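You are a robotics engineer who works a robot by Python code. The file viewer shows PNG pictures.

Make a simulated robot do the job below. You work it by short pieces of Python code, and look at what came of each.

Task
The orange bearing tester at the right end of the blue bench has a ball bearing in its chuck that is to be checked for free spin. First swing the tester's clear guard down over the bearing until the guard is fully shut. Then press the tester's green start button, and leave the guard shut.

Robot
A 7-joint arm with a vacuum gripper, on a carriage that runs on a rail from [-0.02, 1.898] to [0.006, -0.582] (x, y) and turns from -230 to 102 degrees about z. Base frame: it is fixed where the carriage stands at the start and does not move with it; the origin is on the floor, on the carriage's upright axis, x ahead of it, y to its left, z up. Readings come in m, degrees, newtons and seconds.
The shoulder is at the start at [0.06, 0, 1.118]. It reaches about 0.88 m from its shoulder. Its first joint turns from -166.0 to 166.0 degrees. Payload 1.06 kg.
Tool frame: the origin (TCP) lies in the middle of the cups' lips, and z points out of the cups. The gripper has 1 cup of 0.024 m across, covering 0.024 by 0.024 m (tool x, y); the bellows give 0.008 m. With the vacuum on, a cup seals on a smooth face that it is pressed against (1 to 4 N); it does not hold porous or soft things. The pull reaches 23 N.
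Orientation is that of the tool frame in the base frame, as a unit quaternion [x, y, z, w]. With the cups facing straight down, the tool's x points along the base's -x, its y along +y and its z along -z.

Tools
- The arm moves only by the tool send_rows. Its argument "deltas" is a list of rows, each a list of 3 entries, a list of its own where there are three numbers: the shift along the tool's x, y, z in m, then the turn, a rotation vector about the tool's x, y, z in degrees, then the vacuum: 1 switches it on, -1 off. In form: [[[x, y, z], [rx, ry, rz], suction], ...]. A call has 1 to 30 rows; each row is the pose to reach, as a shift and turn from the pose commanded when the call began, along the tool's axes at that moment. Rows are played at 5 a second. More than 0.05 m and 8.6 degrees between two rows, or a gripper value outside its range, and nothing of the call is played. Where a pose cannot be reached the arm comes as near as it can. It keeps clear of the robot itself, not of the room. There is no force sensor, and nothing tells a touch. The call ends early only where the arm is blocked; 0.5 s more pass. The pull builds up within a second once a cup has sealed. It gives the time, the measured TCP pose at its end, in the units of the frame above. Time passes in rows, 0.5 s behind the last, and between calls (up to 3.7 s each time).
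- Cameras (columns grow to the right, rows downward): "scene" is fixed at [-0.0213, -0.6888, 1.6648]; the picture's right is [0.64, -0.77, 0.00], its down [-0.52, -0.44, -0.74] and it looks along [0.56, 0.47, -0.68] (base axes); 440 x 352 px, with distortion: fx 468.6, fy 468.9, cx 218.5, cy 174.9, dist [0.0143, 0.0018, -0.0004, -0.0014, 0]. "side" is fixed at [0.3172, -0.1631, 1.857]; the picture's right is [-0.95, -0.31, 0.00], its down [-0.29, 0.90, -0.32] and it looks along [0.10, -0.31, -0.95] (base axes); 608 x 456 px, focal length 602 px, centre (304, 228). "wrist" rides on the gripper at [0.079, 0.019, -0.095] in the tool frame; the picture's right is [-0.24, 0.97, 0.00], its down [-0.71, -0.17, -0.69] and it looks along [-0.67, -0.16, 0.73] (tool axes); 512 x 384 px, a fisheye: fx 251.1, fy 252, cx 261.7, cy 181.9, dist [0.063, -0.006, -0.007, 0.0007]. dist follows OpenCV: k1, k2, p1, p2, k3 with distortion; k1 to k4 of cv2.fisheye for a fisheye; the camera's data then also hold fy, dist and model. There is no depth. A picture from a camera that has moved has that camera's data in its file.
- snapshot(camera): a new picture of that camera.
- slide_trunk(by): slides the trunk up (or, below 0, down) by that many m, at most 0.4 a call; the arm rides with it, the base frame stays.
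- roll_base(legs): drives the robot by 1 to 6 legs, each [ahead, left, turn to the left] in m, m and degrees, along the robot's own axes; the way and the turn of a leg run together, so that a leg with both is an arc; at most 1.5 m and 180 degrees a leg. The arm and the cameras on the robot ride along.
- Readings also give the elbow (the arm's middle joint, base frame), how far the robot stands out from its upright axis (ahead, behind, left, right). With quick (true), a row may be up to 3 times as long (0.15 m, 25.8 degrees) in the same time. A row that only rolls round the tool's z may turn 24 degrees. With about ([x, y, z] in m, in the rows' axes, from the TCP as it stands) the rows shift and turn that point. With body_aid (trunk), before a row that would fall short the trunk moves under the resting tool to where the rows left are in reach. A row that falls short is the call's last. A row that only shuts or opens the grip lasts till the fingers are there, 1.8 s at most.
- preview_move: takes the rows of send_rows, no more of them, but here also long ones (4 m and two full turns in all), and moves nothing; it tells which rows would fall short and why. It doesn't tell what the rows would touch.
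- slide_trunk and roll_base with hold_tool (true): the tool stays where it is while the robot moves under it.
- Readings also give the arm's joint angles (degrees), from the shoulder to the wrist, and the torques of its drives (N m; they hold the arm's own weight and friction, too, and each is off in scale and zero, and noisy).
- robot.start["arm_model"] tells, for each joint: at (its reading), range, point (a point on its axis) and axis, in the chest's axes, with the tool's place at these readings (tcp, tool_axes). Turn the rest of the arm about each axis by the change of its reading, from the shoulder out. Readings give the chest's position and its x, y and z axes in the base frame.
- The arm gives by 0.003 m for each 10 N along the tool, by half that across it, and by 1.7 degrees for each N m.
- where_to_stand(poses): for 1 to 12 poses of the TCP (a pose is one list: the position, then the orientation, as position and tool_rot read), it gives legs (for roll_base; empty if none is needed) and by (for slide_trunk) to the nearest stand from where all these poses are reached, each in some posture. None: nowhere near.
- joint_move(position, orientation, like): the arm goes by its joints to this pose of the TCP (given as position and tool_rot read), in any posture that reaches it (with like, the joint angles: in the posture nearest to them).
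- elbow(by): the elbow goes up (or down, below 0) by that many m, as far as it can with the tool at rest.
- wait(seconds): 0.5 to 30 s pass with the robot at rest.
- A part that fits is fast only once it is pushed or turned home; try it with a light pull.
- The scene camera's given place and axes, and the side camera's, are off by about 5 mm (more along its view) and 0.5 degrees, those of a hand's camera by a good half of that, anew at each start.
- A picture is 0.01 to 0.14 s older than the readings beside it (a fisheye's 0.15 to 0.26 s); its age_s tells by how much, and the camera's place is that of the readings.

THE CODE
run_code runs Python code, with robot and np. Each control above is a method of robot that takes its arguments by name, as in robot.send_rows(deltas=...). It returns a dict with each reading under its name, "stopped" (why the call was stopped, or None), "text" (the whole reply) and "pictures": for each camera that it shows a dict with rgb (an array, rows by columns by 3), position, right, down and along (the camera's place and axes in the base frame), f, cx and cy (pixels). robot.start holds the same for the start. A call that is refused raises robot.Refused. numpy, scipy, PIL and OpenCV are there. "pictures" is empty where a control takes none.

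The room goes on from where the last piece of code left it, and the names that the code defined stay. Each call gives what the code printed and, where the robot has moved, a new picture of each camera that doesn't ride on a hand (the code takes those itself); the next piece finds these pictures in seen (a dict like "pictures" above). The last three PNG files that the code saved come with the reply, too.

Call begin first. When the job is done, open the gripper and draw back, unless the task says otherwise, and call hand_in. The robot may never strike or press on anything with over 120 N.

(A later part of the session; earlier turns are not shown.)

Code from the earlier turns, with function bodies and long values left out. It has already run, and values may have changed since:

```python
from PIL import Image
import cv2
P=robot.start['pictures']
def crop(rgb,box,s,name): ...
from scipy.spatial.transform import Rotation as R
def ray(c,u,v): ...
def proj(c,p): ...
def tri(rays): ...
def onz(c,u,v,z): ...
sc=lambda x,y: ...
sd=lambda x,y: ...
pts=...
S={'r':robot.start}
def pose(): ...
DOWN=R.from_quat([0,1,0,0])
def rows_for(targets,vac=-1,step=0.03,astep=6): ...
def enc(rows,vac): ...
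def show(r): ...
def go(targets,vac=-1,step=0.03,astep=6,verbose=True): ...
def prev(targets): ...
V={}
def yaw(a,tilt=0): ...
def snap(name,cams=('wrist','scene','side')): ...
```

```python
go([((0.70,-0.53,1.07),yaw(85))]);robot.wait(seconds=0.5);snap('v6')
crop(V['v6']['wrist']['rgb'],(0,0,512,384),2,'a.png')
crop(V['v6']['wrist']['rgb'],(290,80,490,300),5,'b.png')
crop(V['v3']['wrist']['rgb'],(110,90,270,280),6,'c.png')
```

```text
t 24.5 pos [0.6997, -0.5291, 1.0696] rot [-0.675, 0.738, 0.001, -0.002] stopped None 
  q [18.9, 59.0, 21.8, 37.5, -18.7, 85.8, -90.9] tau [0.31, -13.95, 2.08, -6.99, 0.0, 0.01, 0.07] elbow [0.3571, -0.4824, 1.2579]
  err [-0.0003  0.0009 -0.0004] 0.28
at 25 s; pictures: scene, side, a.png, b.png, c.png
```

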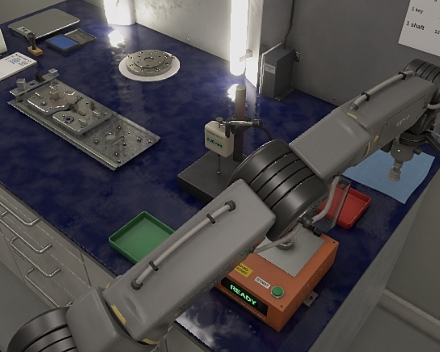

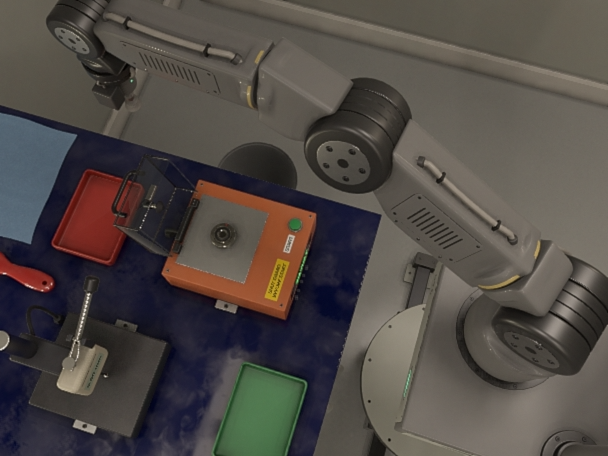

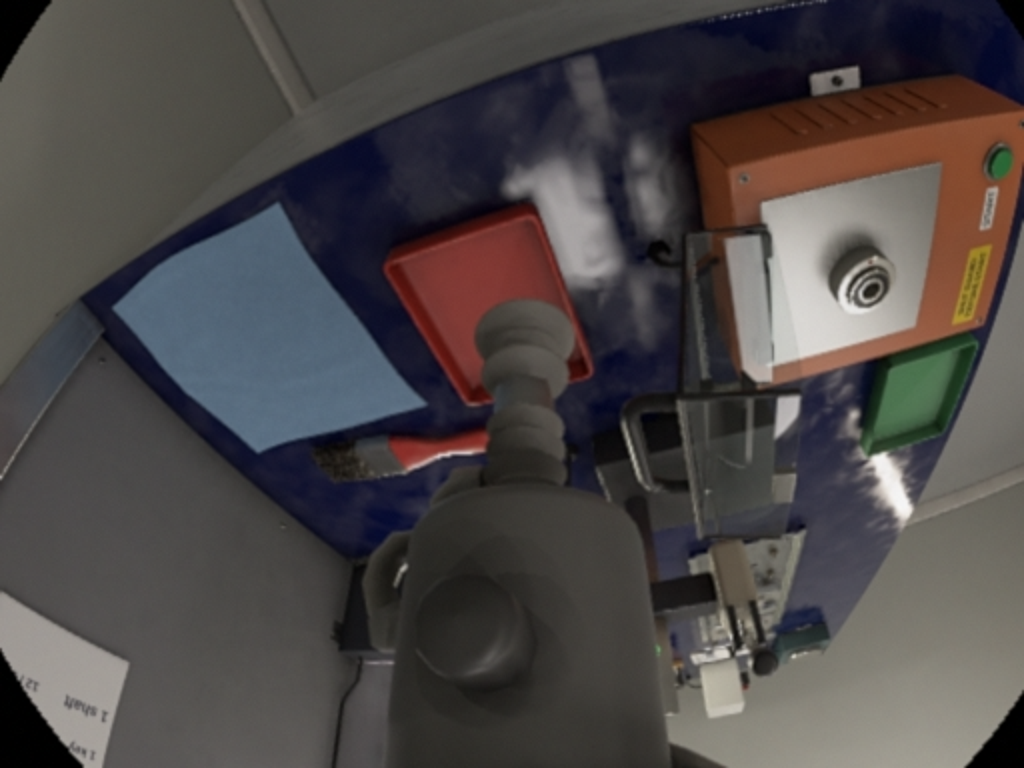

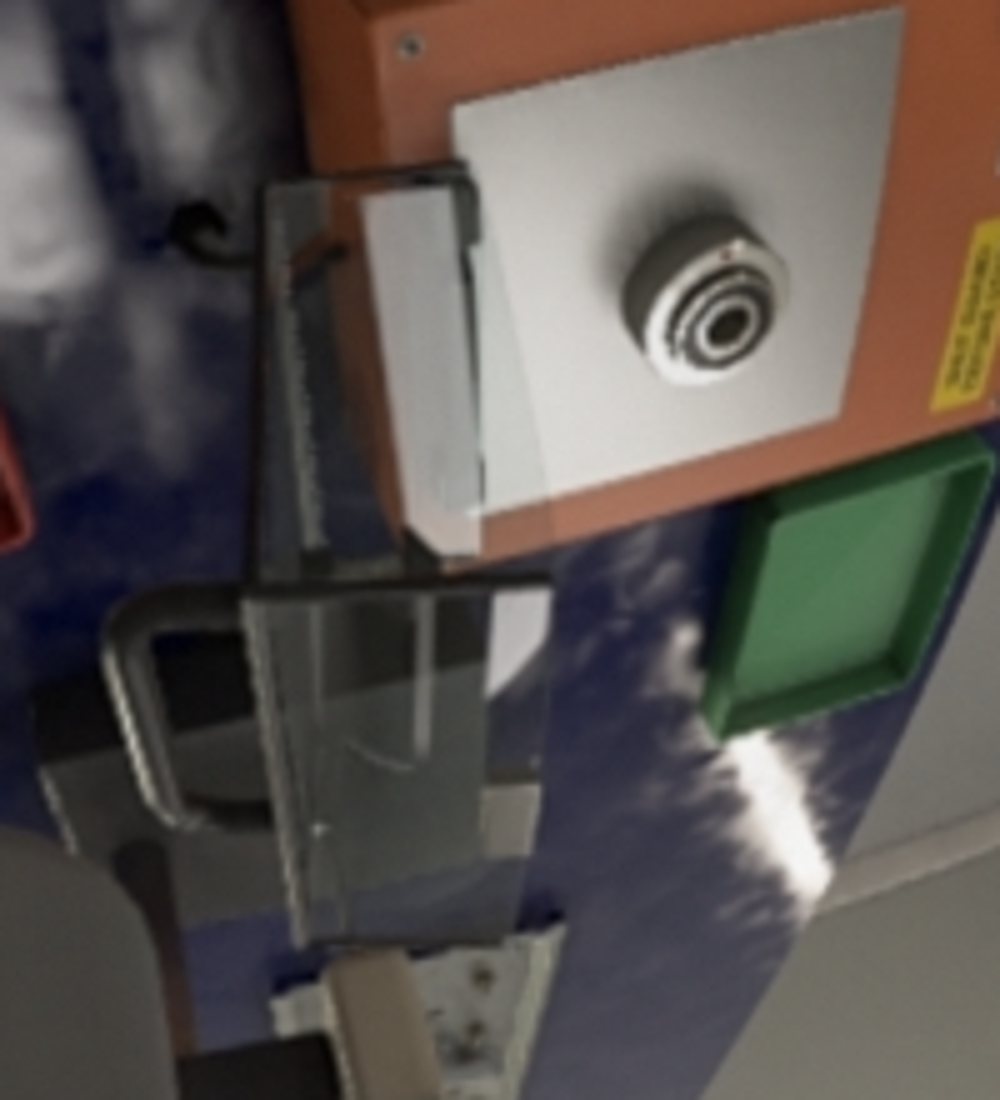

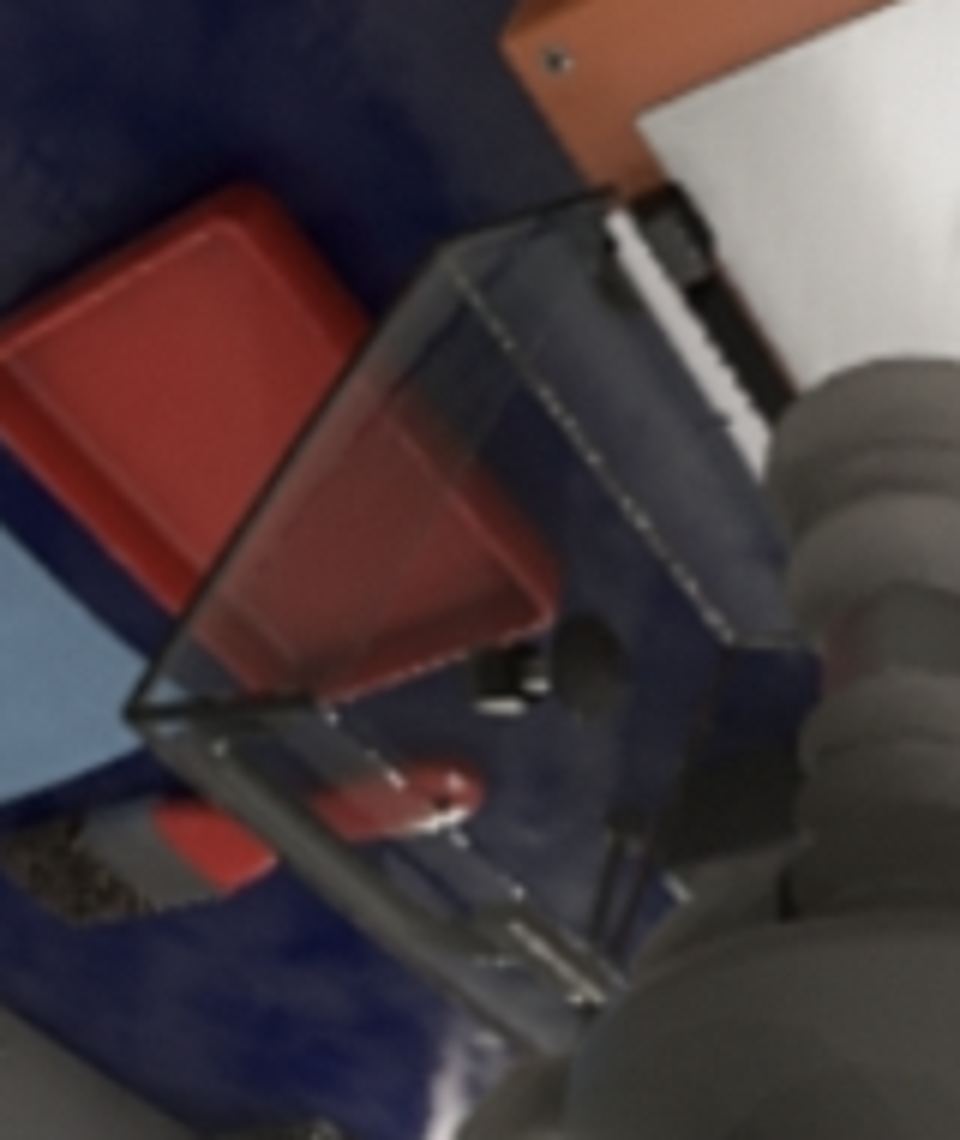

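```python
from scipy.optimize import least_squares
w2=lambda x,y:((x+.5)/2-.5,(y+.5)/2-.5)
def cr(x0,y0,s): return lambda x,y:(x0+(x+.5)/s-.5,y0+(y+.5)/s-.5)
c3=cr(110,90,6);c6=cr(290,80,5);s9=cr(105,145,9);s10=cr(270,145,10)
obs=[]
def add(v,d,f=w2):
    for k,xy in d.items(): obs.append((v,k,f(*xy)))
add('v1',dict(button=(287,126),screwFR=(241,107),screwFL=(518,7),screwBL=(590,316),screwBR=(377,358),plateFL=(522,141),plateFR=(316,203),bearing=(440,271)))
add('v2',dict(button=(505,60),screwFR=(445,33),screwBL=(781,302),plateFL=(764,113),plateFR=(520,157),bearing=(662,247)))
add('v3',dict(button=(737,115),screwFR=(761,62),screwFL=(797,302),screwBR=(406,201),plateFR=(642,134),plateFL=(697,318),plateBR=(433,220),bearing=(583,288)))
add('v4',dict(button=(872,275),screwFR=(903,219),screwFL=(881,427),plateFR=(774,293),plateFL=(787,449),bearing=(688,441)))
add('v5',dict(screwBR=(830,94),plateBR=(867,106),gFtopR=(882,443),gBtopR=(806,195),gBbotR=(886,133)))
add('v6',dict(screwBR=(743,178),plateBR=(761,203),plateFR=(941,163),plateFL=(916,327),bearing=(872,290),button=(1001,163)))
add('v3',dict(gFtopR=(128,715),gBtopR=(445,245),gFbotR=(322,703),gBbotR=(612,190)),c3)
add('v6',dict(gFtopR=(245,590),gBtopR=(265,185),gFbotR=(550,580),gFtopL=(298,945),gBbotR=(465,165),handleR=(130,625),handleL=(178,812)),c6)
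for k,(a,b) in pts.items():
    if k in('footR','gFbotL','gFbotR','gBtopR','gBtopL'):continue
    obs.append(('scene',k,sc(*a)));obs.append(('side',k,sd(*b)))
add('side',dict(gFbotR=(572,130),gBbotR=(828,415),handleR=(222,255),handleL=(82,580)),s9)
names=sorted(set(o[1] for o in obs))
def adj(c,d,frame=None):
    c=dict(c);M=np.stack([c['right'],c['down'],c['along']],1)
    c['position']=np.array(c['position'])+M@d[:3]
    M=M@R.from_rotvec(d[3:]).as_matrix()
    c['right'],c['down'],c['along']=M.T
    return c
def cam(v,x):
    if v=='scene':return adj(P['scene'],x[6:12])
    if v=='side':return adj(P['side'],x[12:18])
    return adj(V[v]['wrist'],x[0:6])
X0=[]
for n in names:
    X0.append(tri([ray(cam(v,np.zeros(18)),*uv) for v,k,uv in obs if k==n])[0])
th=np.linspace(0,2*np.pi,120)
def lip(c,ps):
    p,Rm=ps;return proj(c,p+Rm.apply(np.stack([.012*np.cos(th),.012*np.sin(th),0*th],1)))
L=lip(V['v6']['wrist'],V['v6']['pose']);print('lip pred 2x',(L.min(0)+.5)*2-.5,(L.max(0)+.5)*2-.5)
def res(x):
    cs={v:cam(v,x) for v in set(o[0] for o in obs)};Xs=x[18:].reshape(-1,3);r=[]
    for v,k,uv in obs:
        s=1.2 if k[0] in 'gh' or k=='ball' else .5
        r+=list((proj(cs[v],Xs[names.index(k)])[0]-uv)/s)
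    r+=list(x[0:3]/.003)+list(x[3:6]/.005)+list(x[6:9]/.006)+list(x[9:12]/.009)+list(x[12:15]/.006)+list(x[15:18]/.009)
    return np.array(r)
sol=least_squares(res,np.r_[np.zeros(18),np.ravel(X0)],loss='soft_l1',x_scale=.01)
x=sol.x;CAL=x[:18].copy();print(x[:18].reshape(3,6));print('rms',np.sqrt(np.mean(sol.fun**2)))
G=dict(zip(names,x[18:].reshape(-1,3)))
for n in names: print(n,G[n],[ (v,np.round(proj(cam(v,x),G[n])[0]-uv,1).tolist()) for v,k,uv in obs if k==n and np.abs(proj(cam(v,x),G[n])[0]-uv).max()>1.2])
L=lip(cam('v6',x),V['v6']['pose']);print('lip pred 2x',(L.min(0)+.5)*2-.5,(L.max(0)+.5)*2-.5)
```

```text
lip pred 2x [479.5326 307.6736] [575.2775 380.1628]
[[-0.0013 -0.0009  0.0006 -0.0001  0.0053  0.0046]
 [ 0.0054 -0.0016 -0.0052  0.0012  0.0062 -0.0031]
 [ 0.0017 -0.0019 -0.0011 -0.0001  0.0042  0.0019]]
rms 0.7042129476557153
ball [ 0.6258 -0.4107  0.9996] []
bearing [ 0.5285 -0.4118  0.9541] [('v4', [1.6, -0.1])]
button [ 0.4258 -0.4674  0.9378] []
gBbotR [ 0.5939 -0.4684  0.9509] []
gBtopR [ 0.6332 -0.4671  0.9387] []
gFbotR [ 0.621  -0.4673  1.0543] []
gFtopL [ 0.6614 -0.3517  1.0436] []
gFtopR [ 0.6625 -0.4676  1.0436] [('v5', [-0.7, -1.6]), ('v6', [1.2, 1.1]), ('scene', [0.4, -1.2]), ('side', [-2.5, -0.7])]
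handleL [ 0.6811 -0.3793  1.0213] []
handleR [ 0.6815 -0.4408  1.0207] []
hingeL [ 0.5911 -0.37    0.9429] []
hingeR [ 0.5917 -0.4505  0.9435] []
plateBL [ 0.5866 -0.3492  0.9382] []
plateBR [ 0.5891 -0.4712  0.9343] []
plateFL [ 0.4722 -0.3504  0.9367] []
plateFR [ 0.4735 -0.4728  0.9349] []
screwBL [ 0.5951 -0.334   0.9344] []
screwBR [ 0.597  -0.4874  0.9334] []
screwFL [ 0.4057 -0.3356  0.9359] []
screwFR [ 0.4071 -0.4895  0.9348] []
lip pred 2x [481.957  311.2916] [578.1455 383.6672]
at 25 s; pictures: none, as the robot has not moved
```

```python
H=np.array([0.5914,-0.41,0.940]);ty=np.radians(0.55)
RT=R.from_euler('z',ty)
def gp(a,b,yl,thd):
    t=np.radians(thd)
    return H+RT.apply([-a*np.cos(t)+b*np.sin(t),yl,a*np.sin(t)+b*np.cos(t)])
def Rside(thd,psi=40):
    t=np.radians(thd+psi);xx=np.array([-np.cos(t),0,np.sin(t)]);zz=np.array([0,1.,0])
    return RT*R.from_matrix(np.stack([xx,np.cross(zz,xx),zz],1))
A,B=0.088,0.020
print(gp(A,B,-0.058,105),gp(A,B,-0.058,0))
path=[(gp(A,B,-0.11,105)+[0,0,.03],Rside(105)),(gp(A,B,-0.058,105),Rside(105))]+[(gp(A,B,-0.058,t),Rside(t)) for t in range(90,-1,-15)]
prev(path)
print(robot.where_to_stand(poses=[list(p)+list(Rm.as_quat()) for p,Rm in path])['text'])
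am=robot.start['arm_model']
def fk(q,chest):
    Rm=R.identity();t=np.zeros(3);pts_=[]
    for i in range(7):
        pt=np.array(am['point'][i]);ax=np.array(am['axis'][i]);ax=ax/np.linalg.norm(ax)
        pts_.append(Rm.apply(pt)+t+chest)
        Ri=R.from_rotvec(ax*np.radians(q[i]-am['at'][i]))
        t=t+Rm.apply(pt-Ri.apply(pt));Rm=Rm*Ri
    return Rm.apply(am['tcp'])+t+chest,Rm*R.from_matrix(np.array(am['tool_axes']).T),pts_
print(fk(S['r']['joint angles'],np.array(S['r']['chest position']))[0],S['r']['position'])
rng=np.array(am['range'])
def ik(p,Rt,q0,chest):
    def f(q):
        pp,RR,_=fk(q,chest);return np.r_[(pp-p)*1000,np.degrees((RR.inv()*Rt).as_rotvec())*3,(q-q0)*0.01]
    s=least_squares(f,np.clip(q0,rng[:,0]+1,rng[:,1]-1),bounds=(rng[:,0],rng[:,1]));return s.x,np.abs(s.fun[:6]).max()
for cy in(-0.397,-0.55):
    q=np.array(S['r']['joint angles']);ch=np.array([0.004,cy,1.118]);print(cy)
    for p,Rm in rows_for(path,step=0.06,astep=15):
        q,e=ik(p,Rm,q,ch);print(p,np.round(q),round(e,2),fk(q,ch)[2][3])
```

```text
[ 0.634  -0.4676  1.0198] [ 0.504  -0.4688  0.96  ]
would fall short: row 1, 2, 3, 4, 5, 6 (row 1: joint 2, 7 at its end (1 is at the shoulder); short by 0.014 m and 30.0 degrees; another posture of the arm reaches the last pose; with body_aid the robot looks for a place from which the rows are in reach)
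legs: [[0.0026, -0.1831, 0.0]]
by: -0.1
[ 0.6993 -0.5285  1.0704] [0.6997, -0.5291, 1.0696]
-0.397
[ 0.6935 -0.529   1.068 ] [  28.   50.   28.   57.  -15.   69. -101.] 0.0 [ 0.3164 -0.5098  1.3044]
[ 0.6869 -0.5279  1.066 ] [  37.   47.   36.   68.  -11.   56. -114.] 0.0 [ 0.2869 -0.5385  1.3217]
[ 0.6804 -0.5269  1.0639] [  47.   48.   46.   75.   -7.   48. -130.] 0.0 [ 0.2626 -0.5736  1.3194]
[ 0.6738 -0.5258  1.0619] [  57.   54.   56.   79.   -5.   45. -146.] 0.0 [ 0.2431 -0.6132  1.2978]
[ 0.6673 -0.5248  1.0599] [  63.   62.   65.   80.   -4.   46. -161.] 0.0 [ 0.2297 -0.6489  1.2603]
[ 0.6607 -0.5238  1.0579] [  67.   74.   75.   78.   -9.   51. -172.] 0.0 [ 0.2224 -0.6782  1.2015]
[ 0.6542 -0.5227  1.0559] [  67.   96.   98.   73.  -33.   64. -172.] 0.0 [ 0.2272 -0.6865  1.0913]
[ 0.6476 -0.5217  1.0539] [  53.  118.  136.   66.  -63.   88. -172.] 2.42 [ 0.2674 -0.6258  0.986 ]
[ 0.6411 -0.5206  1.0518] [  47.  118.  145.   61.  -64.   97. -172.] 32.69 [ 0.2872 -0.6085  0.9891]
[ 0.6345 -0.5196  1.0498] [  46.  118.  147.   59.  -59.  103. -172.] 63.14 [ 0.2933 -0.6023  0.9898]
[ 0.6343 -0.4936  1.0348] [  43.  118.  147.   58.  -61.  104. -172.] 66.05 [ 0.3025 -0.5915  0.9898]
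[ 0.634  -0.4676  1.0198] [  49.  118.  133.   66.  -56.   93. -172.] 66.88 [ 0.2824 -0.6107  0.9846]
[ 0.612  -0.4678  1.028 ] [  59.  118.  126.   83.  -58.   83. -172.] 86.44 [ 0.2448 -0.6416  0.9814]
[ 0.5885 -0.468   1.0302] [  70.  118.  118.  101.  -65.   70. -172.] 96.06 [ 0.1976 -0.6684  0.9778]
[ 0.5653 -0.4683  1.0262] [  83.  118.  106.  120.  -83.   48. -172.] 134.86 [ 0.1362 -0.6876  0.9713]
[ 0.5439 -0.4685  1.0164] [  66.   79.   60.   82. -159.  -82. -122.] 0.01 [ 0.2294 -0.6828  1.164 ]
[ 0.5257 -0.4686  1.0013] [  69.   82.   63.   85. -164.  -80. -137.] 0.0 [ 0.2116 -0.6945  1.1479]
[ 0.5121 -0.4688  0.9821] [  70.   82.   60.   87. -164.  -80. -154.] 0.0 [ 0.2058 -0.6976  1.144 ]
[ 0.504  -0.4688  0.96  ] [  70.   83.   58.   88. -164.  -80. -172.] 0.68 [ 0.2062 -0.6979  1.1373]
-0.55
[ 0.6935 -0.529   1.068 ] [ 15.  46.  28.  64. -17.  64. -85.] 0.0 [ 0.3214 -0.6009  1.3237]
[ 0.6869 -0.5279  1.066 ] [ 24.  42.  35.  76. -14.  49. -97.] 0.0 [ 0.2962 -0.63    1.3435]
[ 0.6804 -0.5269  1.0639] [  35.   42.   46.   85.  -11.   38. -112.] 0.0 [ 0.2778 -0.668   1.3449]
[ 0.6738 -0.5258  1.0619] [  47.   48.   58.   91.  -11.   31. -128.] 0.0 [ 0.2655 -0.7177  1.3241]
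[ 0.6673 -0.5248  1.0599] [  55.   59.   69.   93.  -13.   28. -143.] 0.0 [ 0.2573 -0.7684  1.2795]
[ 0.6607 -0.5238  1.0579] [  60.   71.   77.   93.  -15.   31. -159.] 0.0 [ 0.2527 -0.8056  1.2191]
[ 0.6542 -0.5227  1.0559] [  62.   84.   85.   91.  -20.   39. -172.] 0.0 [ 0.2526 -0.8231  1.1501]
[ 0.6476 -0.5217  1.0539] [  59.  107.  105.   85.  -44.   56. -172.] 0.0 [ 0.2608 -0.8036  1.0278]
[ 0.6411 -0.5206  1.0518] [  52.  118.  121.   82.  -55.   70. -172.] 16.25 [ 0.2756 -0.7671  0.9792]
[ 0.6345 -0.5196  1.0498] [  48.  118.  125.   80.  -55.   78. -172.] 45.48 [ 0.2879 -0.7558  0.9813]
[ 0.6343 -0.4936  1.0348] [  49.  118.  120.   83.  -56.   72. -172.] 44.57 [ 0.2849 -0.7574  0.979 ]
[ 0.634  -0.4676  1.0198] [  49.  118.  116.   86.  -57.   67. -172.] 44.24 [ 0.2843 -0.7566  0.9769]
[ 0.612  -0.4678  1.028 ] [  56.  118.  113.  100.  -65.   58. -172.] 65.63 [ 0.2581 -0.7803  0.9749]
[ 0.5885 -0.468   1.0302] [  64.  118.  106.  114.  -78.   46. -172.] 88.72 [ 0.2261 -0.8018  0.9715]
[ 0.5653 -0.4683  1.0262] [  53.   75.   60.   92. -148.  -64. -113.] 0.01 [ 0.2834 -0.7913  1.1874]
[ 0.5439 -0.4685  1.0164] [  57.   77.   63.   97. -152.  -61. -127.] 0.0 [ 0.2677 -0.808   1.1737]
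[ 0.5257 -0.4686  1.0013] [  61.   81.   65.  100. -157.  -58. -141.] 0.0 [ 0.2538 -0.8219  1.1532]
[ 0.5121 -0.4688  0.9821] [  63.   86.   66.  102. -163.  -57. -155.] 0.0 [ 0.2423 -0.8316  1.1275]
[ 0.504  -0.4688  0.96  ] [  64.   87.   64.  102. -164.  -56. -172.] 0.62 [ 0.2409 -0.8326  1.1165]
at 25 s; pictures: scene, side
```

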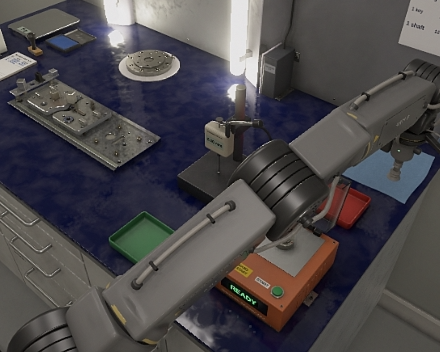

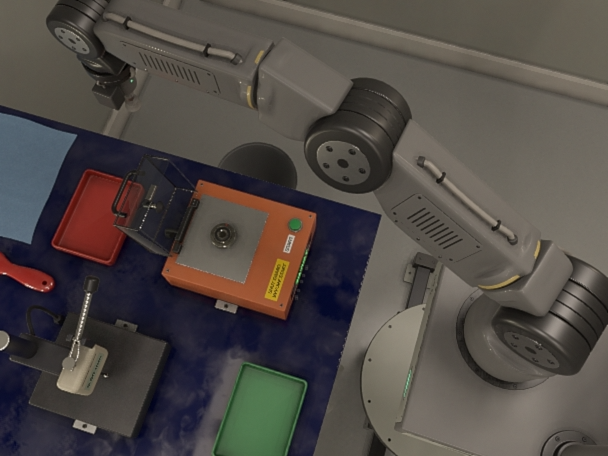

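```python
for cy,cz in((-0.55,1.118),(-0.57,1.05)):
  ch=np.array([0.004,cy,cz])
  for psi in(-20,10,40,70):
    for q0 in([35,45,30,75,-80,80,100],[35,45,30,75,-80,80,-100],[35,45,30,75,90,-80,0]):
        q=np.array(q0,float);out=[];em=0
        for t in(105,70,35,0):
            q,e=ik(gp(A,B,-0.058,t),Rside(t,psi),q,ch);em=max(em,e);out.append(np.round(q).astype(int).tolist())
        if em<1: print(cy,cz,psi,out[0],out[-1],np.round(fk(q,ch)[2][3],2))
```

```text
-0.55 1.118 -20 [49, 103, 92, 72, -12, 67, 82] [72, 118, 87, 102, -30, 60, -17] [ 0.19 -0.82  0.96]
-0.55 1.118 10 [49, 99, 86, 72, -4, 67, 108] [72, 118, 87, 102, -30, 60, 13] [ 0.19 -0.82  0.96]
-0.55 1.118 10 [48, 112, 103, 72, 154, -70, -60] [72, 118, 87, 102, 150, -60, -167] [ 0.19 -0.82  0.96]
-0.55 1.118 40 [48, 94, 79, 72, 5, 67, 132] [72, 118, 87, 102, -30, 60, 43] [ 0.19 -0.82  0.96]
-0.55 1.118 40 [49, 108, 98, 72, 159, -69, -33] [72, 118, 87, 102, 150, -60, -137] [ 0.19 -0.82  0.96]
-0.55 1.118 70 [47, 89, 73, 72, 13, 67, 157] [72, 114, 84, 102, -25, 58, 70] [ 0.19 -0.82  0.98]
-0.55 1.118 70 [49, 105, 95, 72, 164, -68, -5] [72, 118, 87, 102, 150, -60, -107] [ 0.19 -0.82  0.96]
-0.57 1.05 -20 [48, 98, 96, 76, -11, 64, 89] [69, 118, 96, 108, -34, 57, -5] [ 0.2  -0.83  0.9 ]
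-0.57 1.05 10 [49, 93, 90, 76, -3, 63, 114] [69, 118, 96, 108, -34, 57, 25] [ 0.2  -0.83  0.9 ]
-0.57 1.05 10 [46, 107, 107, 76, 153, -66, -52] [69, 118, 96, 108, 146, -57, -155] [ 0.2  -0.83  0.9 ]
-0.57 1.05 40 [48, 88, 83, 76, 7, 63, 138] [69, 116, 94, 108, -31, 56, 53] [ 0.2  -0.84  0.91]
-0.57 1.05 40 [47, 104, 102, 76, 160, -65, -26] [69, 118, 96, 108, 146, -57, -125] [ 0.2  -0.83  0.9 ]
-0.57 1.05 70 [47, 83, 76, 76, 16, 64, 162] [69, 109, 89, 107, -22, 53, 76] [ 0.21 -0.85  0.94]
-0.57 1.05 70 [48, 101, 99, 76, 164, -64, 2] [69, 118, 96, 108, 146, -57, -95] [ 0.2  -0.83  0.9 ]
at 25 s; pictures: none, as the robot has not moved
```

```python
go([((0.58,-0.56,1.11),yaw(45)),((0.56,-0.56,1.12),yaw(0))],astep=8)
r=robot.roll_base(legs=[[0,-0.15,0]],hold_tool=True);S['r']=r;print(r['text']);S['cmd']=pose()
go([((0.56,-0.57,1.12),yaw(-90))],astep=8)
Rup=Rside(50)
path=[((0.58,-0.56,1.08),Rup),(gp(A,B,-0.11,105),Rside(105)),(gp(A,B,-0.058,105),Rside(105))]+[(gp(A,B,-0.058,t),Rside(t)) for t in range(90,-1,-15)]
prev(path)
```

```text
t 27.5 pos [0.5601, -0.559, 1.12] rot [0.001, 1.0, -0.001, 0.0] stopped None 
  q [25.6, 26.9, 10.4, 82.6, -5.0, 70.9, -14.6] tau [0.23, -9.75, 0.94, -7.11, 0.04, 0.05, 0.04] elbow [0.2317, -0.4706, 1.3982]
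  err [0.0001 0.001  0.    ] 0.16
clock: 31.0
position: [0.5595, -0.5558, 1.1202]
tool_rot: [0.001, 1.0, -0.001, 0.0]
joint angles: [12.1, 22.3, 13.9, 89.8, -5.7, 68.6, 2.7]
joint torques: [0.67, -9.69, 1.0, -6.75, -0.03, 0.0, 0.04]
elbow: [0.2225, -0.5696, 1.4099]
trunk travel left (down, up): [-0.525, 0.065]
robot x, y, heading: [0.0039, -0.5432, -0.2]
stands out: [0.595, 0.223, 2.652, 0.251]
chest position: [0.0054, -0.5417, 1.1176]
chest axes: [[1.0, -0.0032, 0.0], [0.0032, 1.0, -0.0003], [0.0, 0.0003, 1.0]]
t 33.8 pos [0.5589, -0.571, 1.1194] rot [0.707, 0.707, 0.0, -0.002] stopped None 
  q [1.5, 22.1, -2.1, 89.4, 1.0, 68.7, 86.1] tau [0.34, -9.91, -0.14, -6.61, 0.05, -0.01, 0.02] elbow [0.2245, -0.5474, 1.4126]
  err [-0.0011 -0.001  -0.0006] 0.23
every row is in reach
at 34 s; pictures: scene, side
```

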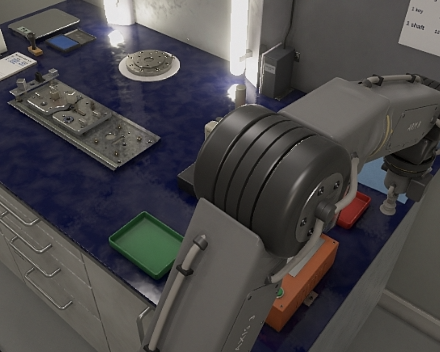

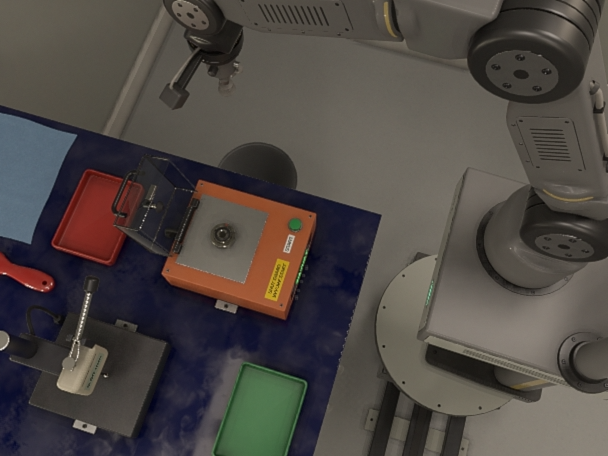

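```python
go([((0.58,-0.55,1.09),Rup)],astep=6)
go([(gp(A,B,-0.11,105),Rside(105))],astep=6)
robot.wait(seconds=0.5);snap('v7')
def overlay(v,camn,pl,name,box=None,s=2,lines=()):
    c=V[v][camn];c=adj(c,CAL[{'wrist':slice(0,6),'scene':slice(6,12),'side':slice(12,18)}[camn]])
    rgb=np.asarray(c['rgb']);box=box or (0,0,rgb.shape[1],rgb.shape[0])
    im=np.array(Image.fromarray(rgb.astype(np.uint8)).crop(box).resize(((box[2]-box[0])*s,(box[3]-box[1])*s),Image.BICUBIC))
    f=lambda p:np.round((proj(c,p)-np.array(box[:2])+.5)*s-.5).astype(int)
    for p in pl:
        cv2.circle(im,tuple(int(u) for u in f(p)[0]),3,(255,0,255),1)
    for a,b in lines:
        for u in f(np.linspace(a,b,8)): cv2.circle(im,tuple(int(k) for k in u),1,(0,255,255),-1)
    Image.fromarray(im).save(name)
def gbox(t):
    cs=[(0.010,0),(0.010,0.0415),(0.118,0.0415),(0.118,0)];Ls=[]
    for yl in(-0.058,0.058):
        for i in range(4): Ls.append((gp(*cs[i],yl,t),gp(*cs[(i+1)%4],yl,t)))
    for c_ in cs: Ls.append((gp(*c_,-0.058,t),gp(*c_,0.058,t)))
    return Ls
overlay('v7','wrist',[gp(A,B,-0.058,105)],'a.png',lines=gbox(105))
overlay('v7','side',[gp(A,B,-0.058,105),pose()[0]],'b.png',box=(90,90,290,290),s=5,lines=gbox(105))
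```

```text
t 37.3 pos [0.5801, -0.5516, 1.0907] rot [-0.497, -0.501, -0.498, 0.503] stopped None 
  q [34.1, 51.6, 18.5, 83.4, 64.0, 97.4, 47.8] tau [0.65, -12.37, 3.71, -5.16, 0.64, 0.46, 0.01] elbow [0.3037, -0.6897, 1.2971]
  err [ 0.0001 -0.0016  0.0007] 0.18
t 39.7 pos [0.6343, -0.5195, 1.0192] rot [-0.672, -0.218, -0.207, 0.676] stopped None 
  q [24.5, 65.7, 13.4, 67.2, 67.7, 96.8, 103.5] tau [0.88, -13.99, 3.12, -5.13, 0.67, 0.35, -0.06] elbow [0.3567, -0.6698, 1.2211]
  err [-0.0002  0.0001 -0.0006] 0.4
at 40 s; pictures: scene, side, a.png, b.png
```

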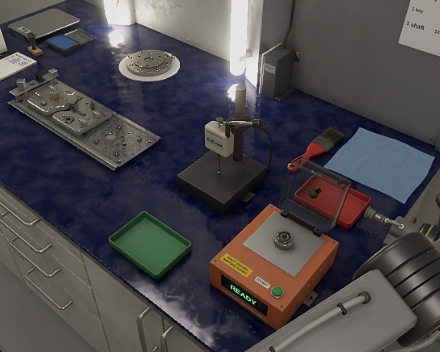

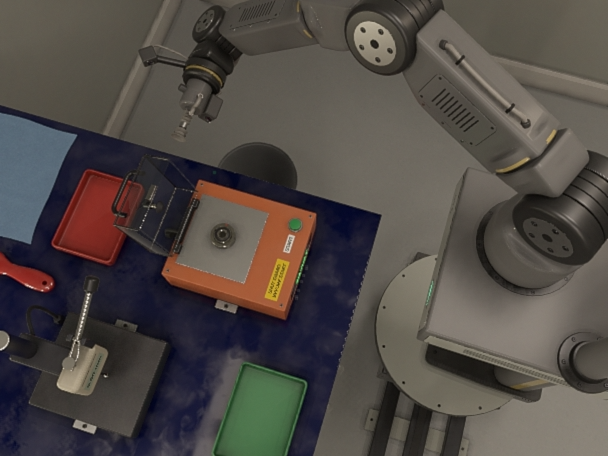

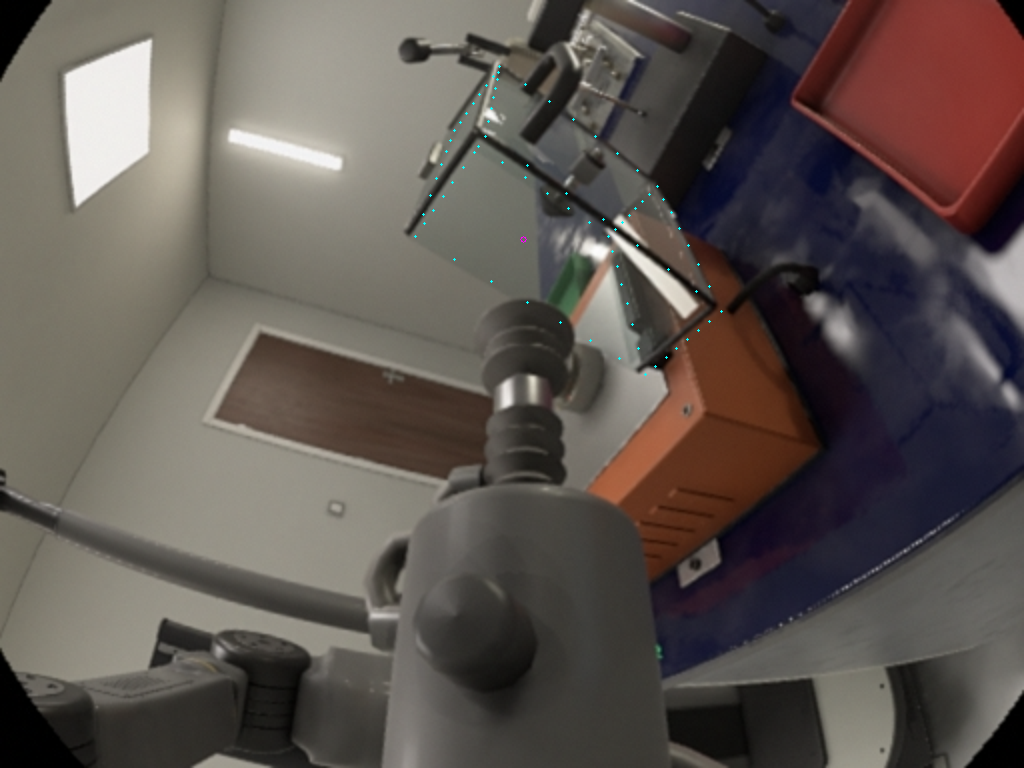

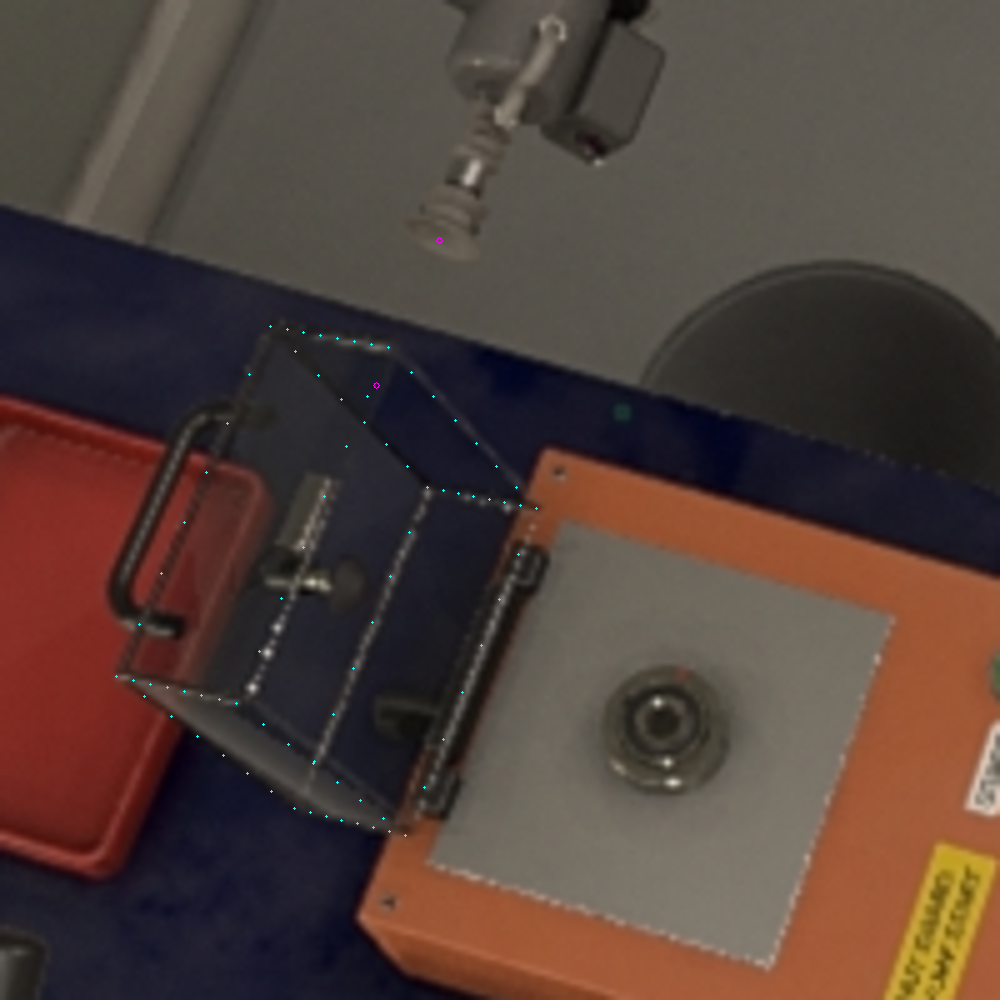

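```python
hl=[H+RT.apply([0,y,0]) for y in(-0.047,-0.033,0.033,0.047)]
overlay('v7','wrist',hl,'a.png',box=(270,110,390,230),s=8)
overlay('v2','wrist',hl,'b.png',box=(275,130,395,200),s=8)
overlay('v7','scene',hl,'c.png',box=(270,190,345,250),s=12)
```

```text
at 40 s; pictures: a.png, b.png, c.png
```

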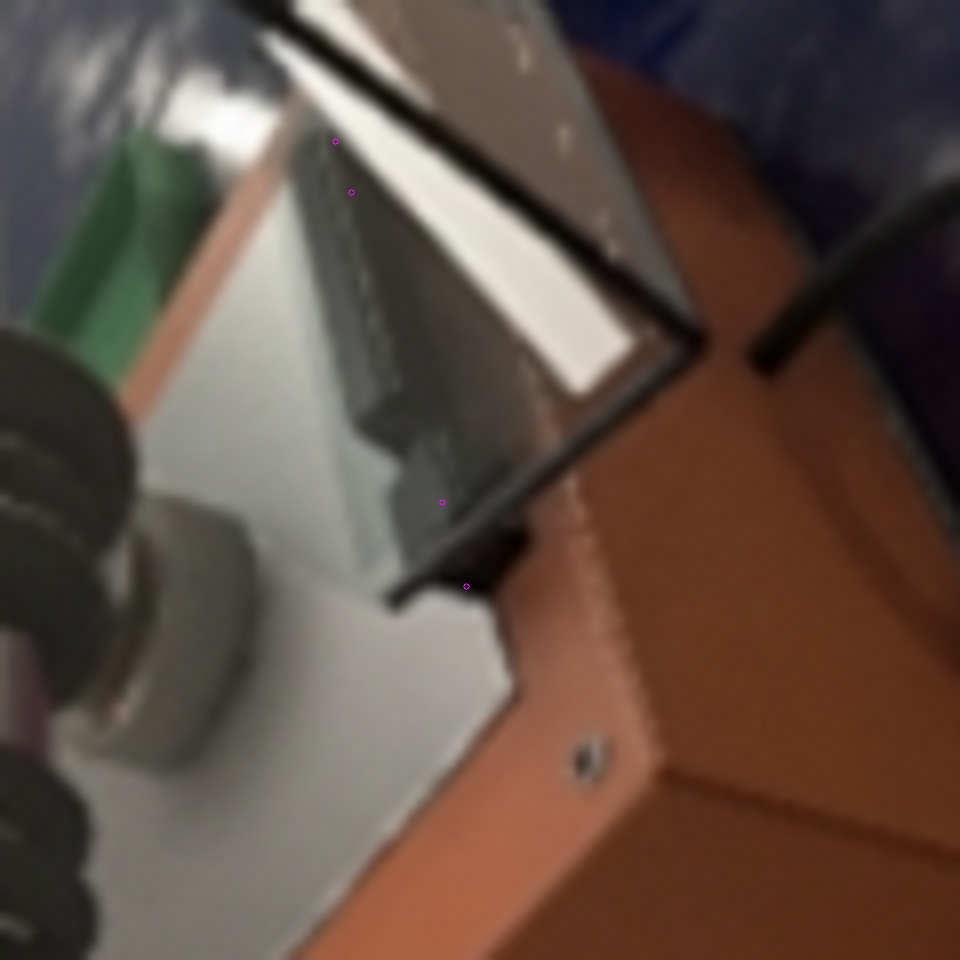

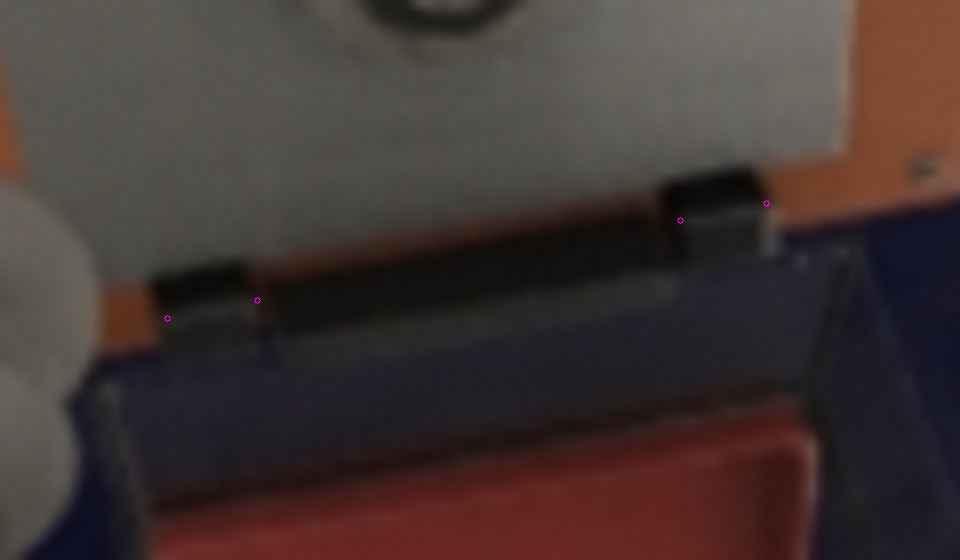

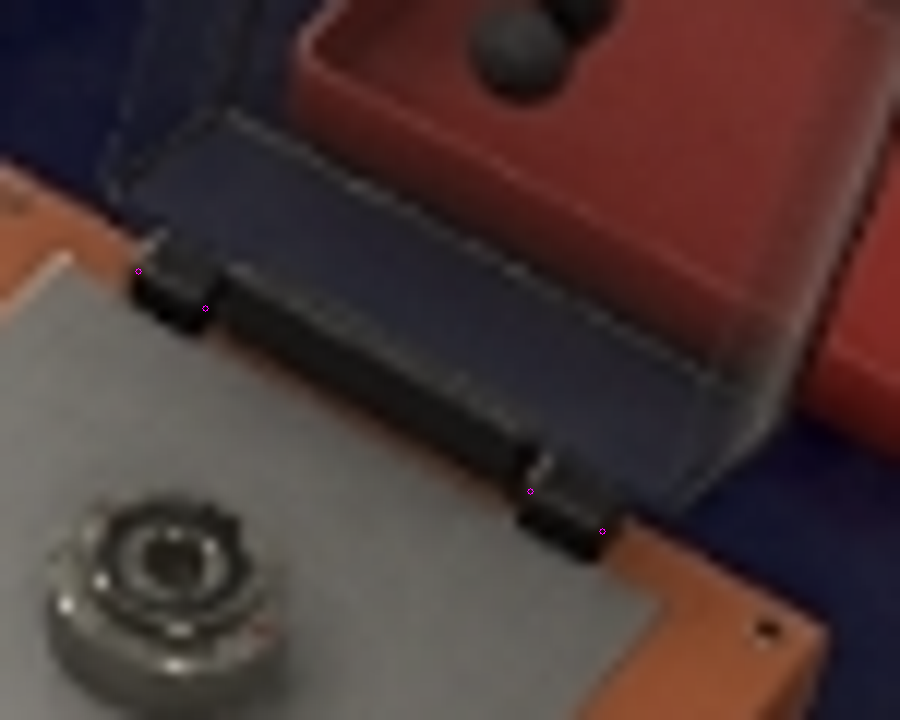

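```python
add('v7',dict(gFtopR=(479,131),gFbotR=(406,233),gBtopR=(716,305),gBbotR=(637,371),screwBR=(687,410),plateBR=(668,392),gFtopL=(498,60)))
sol=least_squares(res,x,loss='soft_l1',x_scale=.01);x=sol.x;CAL=x[:18].copy();print(x[:18].reshape(3,6))
G=dict(zip(names,x[18:].reshape(-1,3)))
for n in names: print(n,G[n],[ (v,np.round(proj(cam(v,x),G[n])[0]-uv,1).tolist()) for v,k,uv in obs if k==n and np.abs(proj(cam(v,x),G[n])[0]-uv).max()>1.2])
H=np.array([0.593,-0.41,0.9398]);A,B=0.088,0.0185
go([(gp(A,B,-0.064,105),Rside(105))],step=0.012)
robot.wait(seconds=0.5);snap('v8')
overlay('v8','wrist',[],'a.png',box=(160,60,400,260),s=4)
overlay('v8','side',[gp(A,B,-0.058,105),pose()[0]],'b.png',box=(120,110,220,210),s=9)
```

```text
[[-0.0015  0.0006 -0.0003  0.0008  0.0058  0.0044]
 [ 0.006  -0.0023 -0.0051  0.0017  0.0059 -0.0031]
 [ 0.0014 -0.0027 -0.0021 -0.0002  0.0042  0.001 ]]
ball [ 0.6259 -0.4106  1.001 ] []
bearing [ 0.5286 -0.4118  0.9558] [('v4', [1.6, -0.1])]
button [ 0.426  -0.4674  0.9396] []
gBbotR [ 0.594  -0.4685  0.9529] []
gBtopR [ 0.6337 -0.4663  0.9398] []
gFbotR [ 0.6211 -0.4673  1.0566] []
gFtopL [ 0.6625 -0.3512  1.0449] [('side', [-1.8, 0.2])]
gFtopR [ 0.6627 -0.4674  1.0452] [('v5', [-0.5, -1.6]), ('scene', [0.4, -1.4]), ('side', [-2.6, -0.7])]
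handleL [ 0.6812 -0.3791  1.0229] []
handleR [ 0.6816 -0.4406  1.0223] []
hingeL [ 0.5912 -0.3699  0.9445] []
hingeR [ 0.5919 -0.4503  0.945 ] []
plateBL [ 0.5867 -0.3491  0.9398] []
plateBR [ 0.5894 -0.4709  0.9354] []
plateFL [ 0.4723 -0.3504  0.9384] []
plateFR [ 0.4737 -0.4728  0.9367] []
screwBL [ 0.5953 -0.334   0.936 ] []
screwBR [ 0.5972 -0.4872  0.9348] []
screwFL [ 0.4059 -0.3358  0.9376] []
screwFR [ 0.4073 -0.4895  0.9366] []
t 41.4 pos [0.6351, -0.4742, 1.0195] rot [-0.672, -0.218, -0.208, 0.676] stopped None 
  q [21.6, 64.0, 15.1, 71.4, 69.4, 92.1, 101.8] tau [0.67, -13.7, 3.32, -5.15, 0.57, 0.42, -0.04] elbow [0.3605, -0.6526, 1.2317]
  err [ 0.0008 -0.0006 -0.0005] 0.34
at 42 s; pictures: scene, side, a.png, b.png
```

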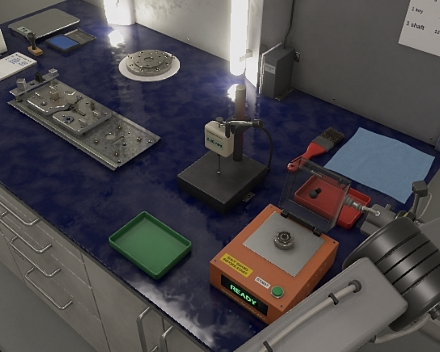

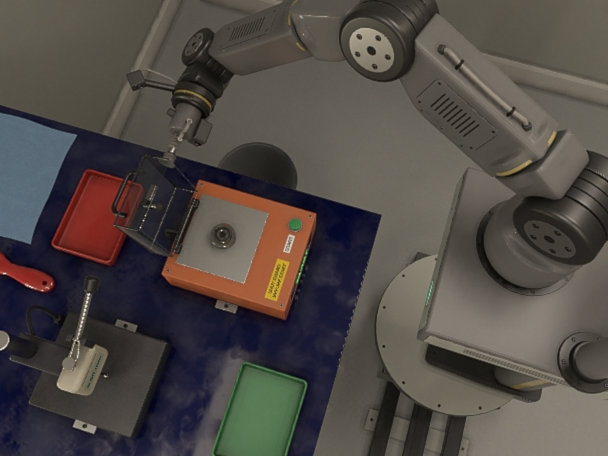

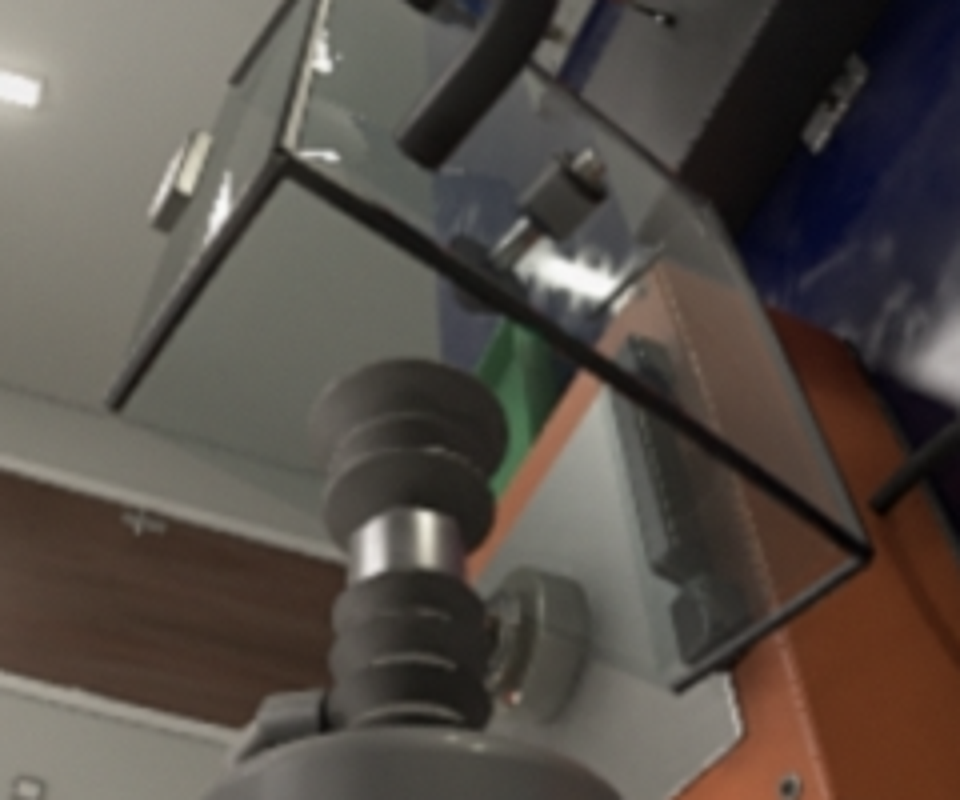

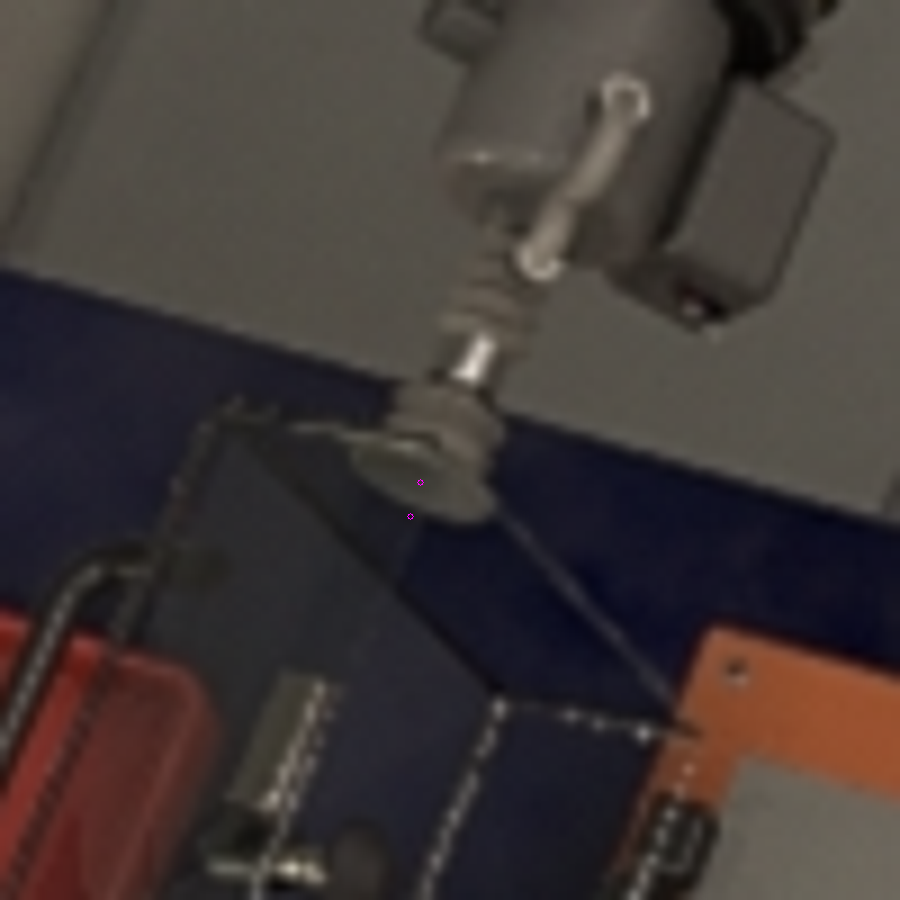

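```python
H=np.array([0.593,-0.41,0.9412]);A,B=0.088,0.0195
YL=-0.0545
go([(gp(A,B,-0.064,105),Rside(105)),(gp(A,B,YL,105),Rside(105))],step=0.003,vac=1)
r=robot.wait(seconds=1.0);S['r']=r;show(r);snap('v9')
overlay('v9','wrist',[],'a.png',box=(160,60,400,260),s=4)
def arc(t0,t1,d=2.0,yl=None):
    n=int(np.ceil(abs(t1-t0)/d));return [(gp(A,B,YL if yl is None else yl,t),Rside(t)) for t in np.linspace(t0,t1,n+1)[1:]]
go(arc(105,93),vac=1)
r=robot.wait(seconds=0.5);S['r']=r;snap('v10')
overlay('v10','wrist',[],'b.png',box=(160,60,400,260),s=4)
overlay('v10','side',[pose()[0]],'c.png',box=(100,110,280,290),s=5,lines=gbox(93))
```

```text
t 43.1 pos [0.6331, -0.4687, 1.0211] rot [-0.673, -0.218, -0.21, 0.675] stopped None 
  q [21.2, 63.6, 15.3, 72.1, 69.7, 91.4, 101.7] tau [-13.24, -12.58, 15.84, -2.79, 1.29, -0.25, 0.02] elbow [0.3603, -0.6497, 1.2348]
  err [-0.002  -0.0046 -0.0001] 0.26
t 44.1 pos [0.6339, -0.4678, 1.0217] rot [-0.673, -0.218, -0.21, 0.675] stopped None 
  q [21.2, 63.5, 15.3, 72.1, 69.7, 91.4, 101.7] tau [-12.68, -13.0, 15.23, -2.32, 1.17, -0.15, -0.02] elbow [0.3607, -0.6467, 1.2343]
t 45.7 pos [0.6171, -0.4678, 1.0279] rot [-0.648, -0.284, -0.278, 0.65] stopped None 
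  q [23.0, 60.2, 16.6, 78.2, 69.2, 90.0, 87.6] tau [-10.79, -14.2, 16.26, -2.36, 1.27, 1.04, -0.02] elbow [0.3493, -0.6535, 1.2516]
  err [-0.0005 -0.0035 -0.0002] 0.19
at 46 s; pictures: scene, side, a.png, b.png, c.png
```

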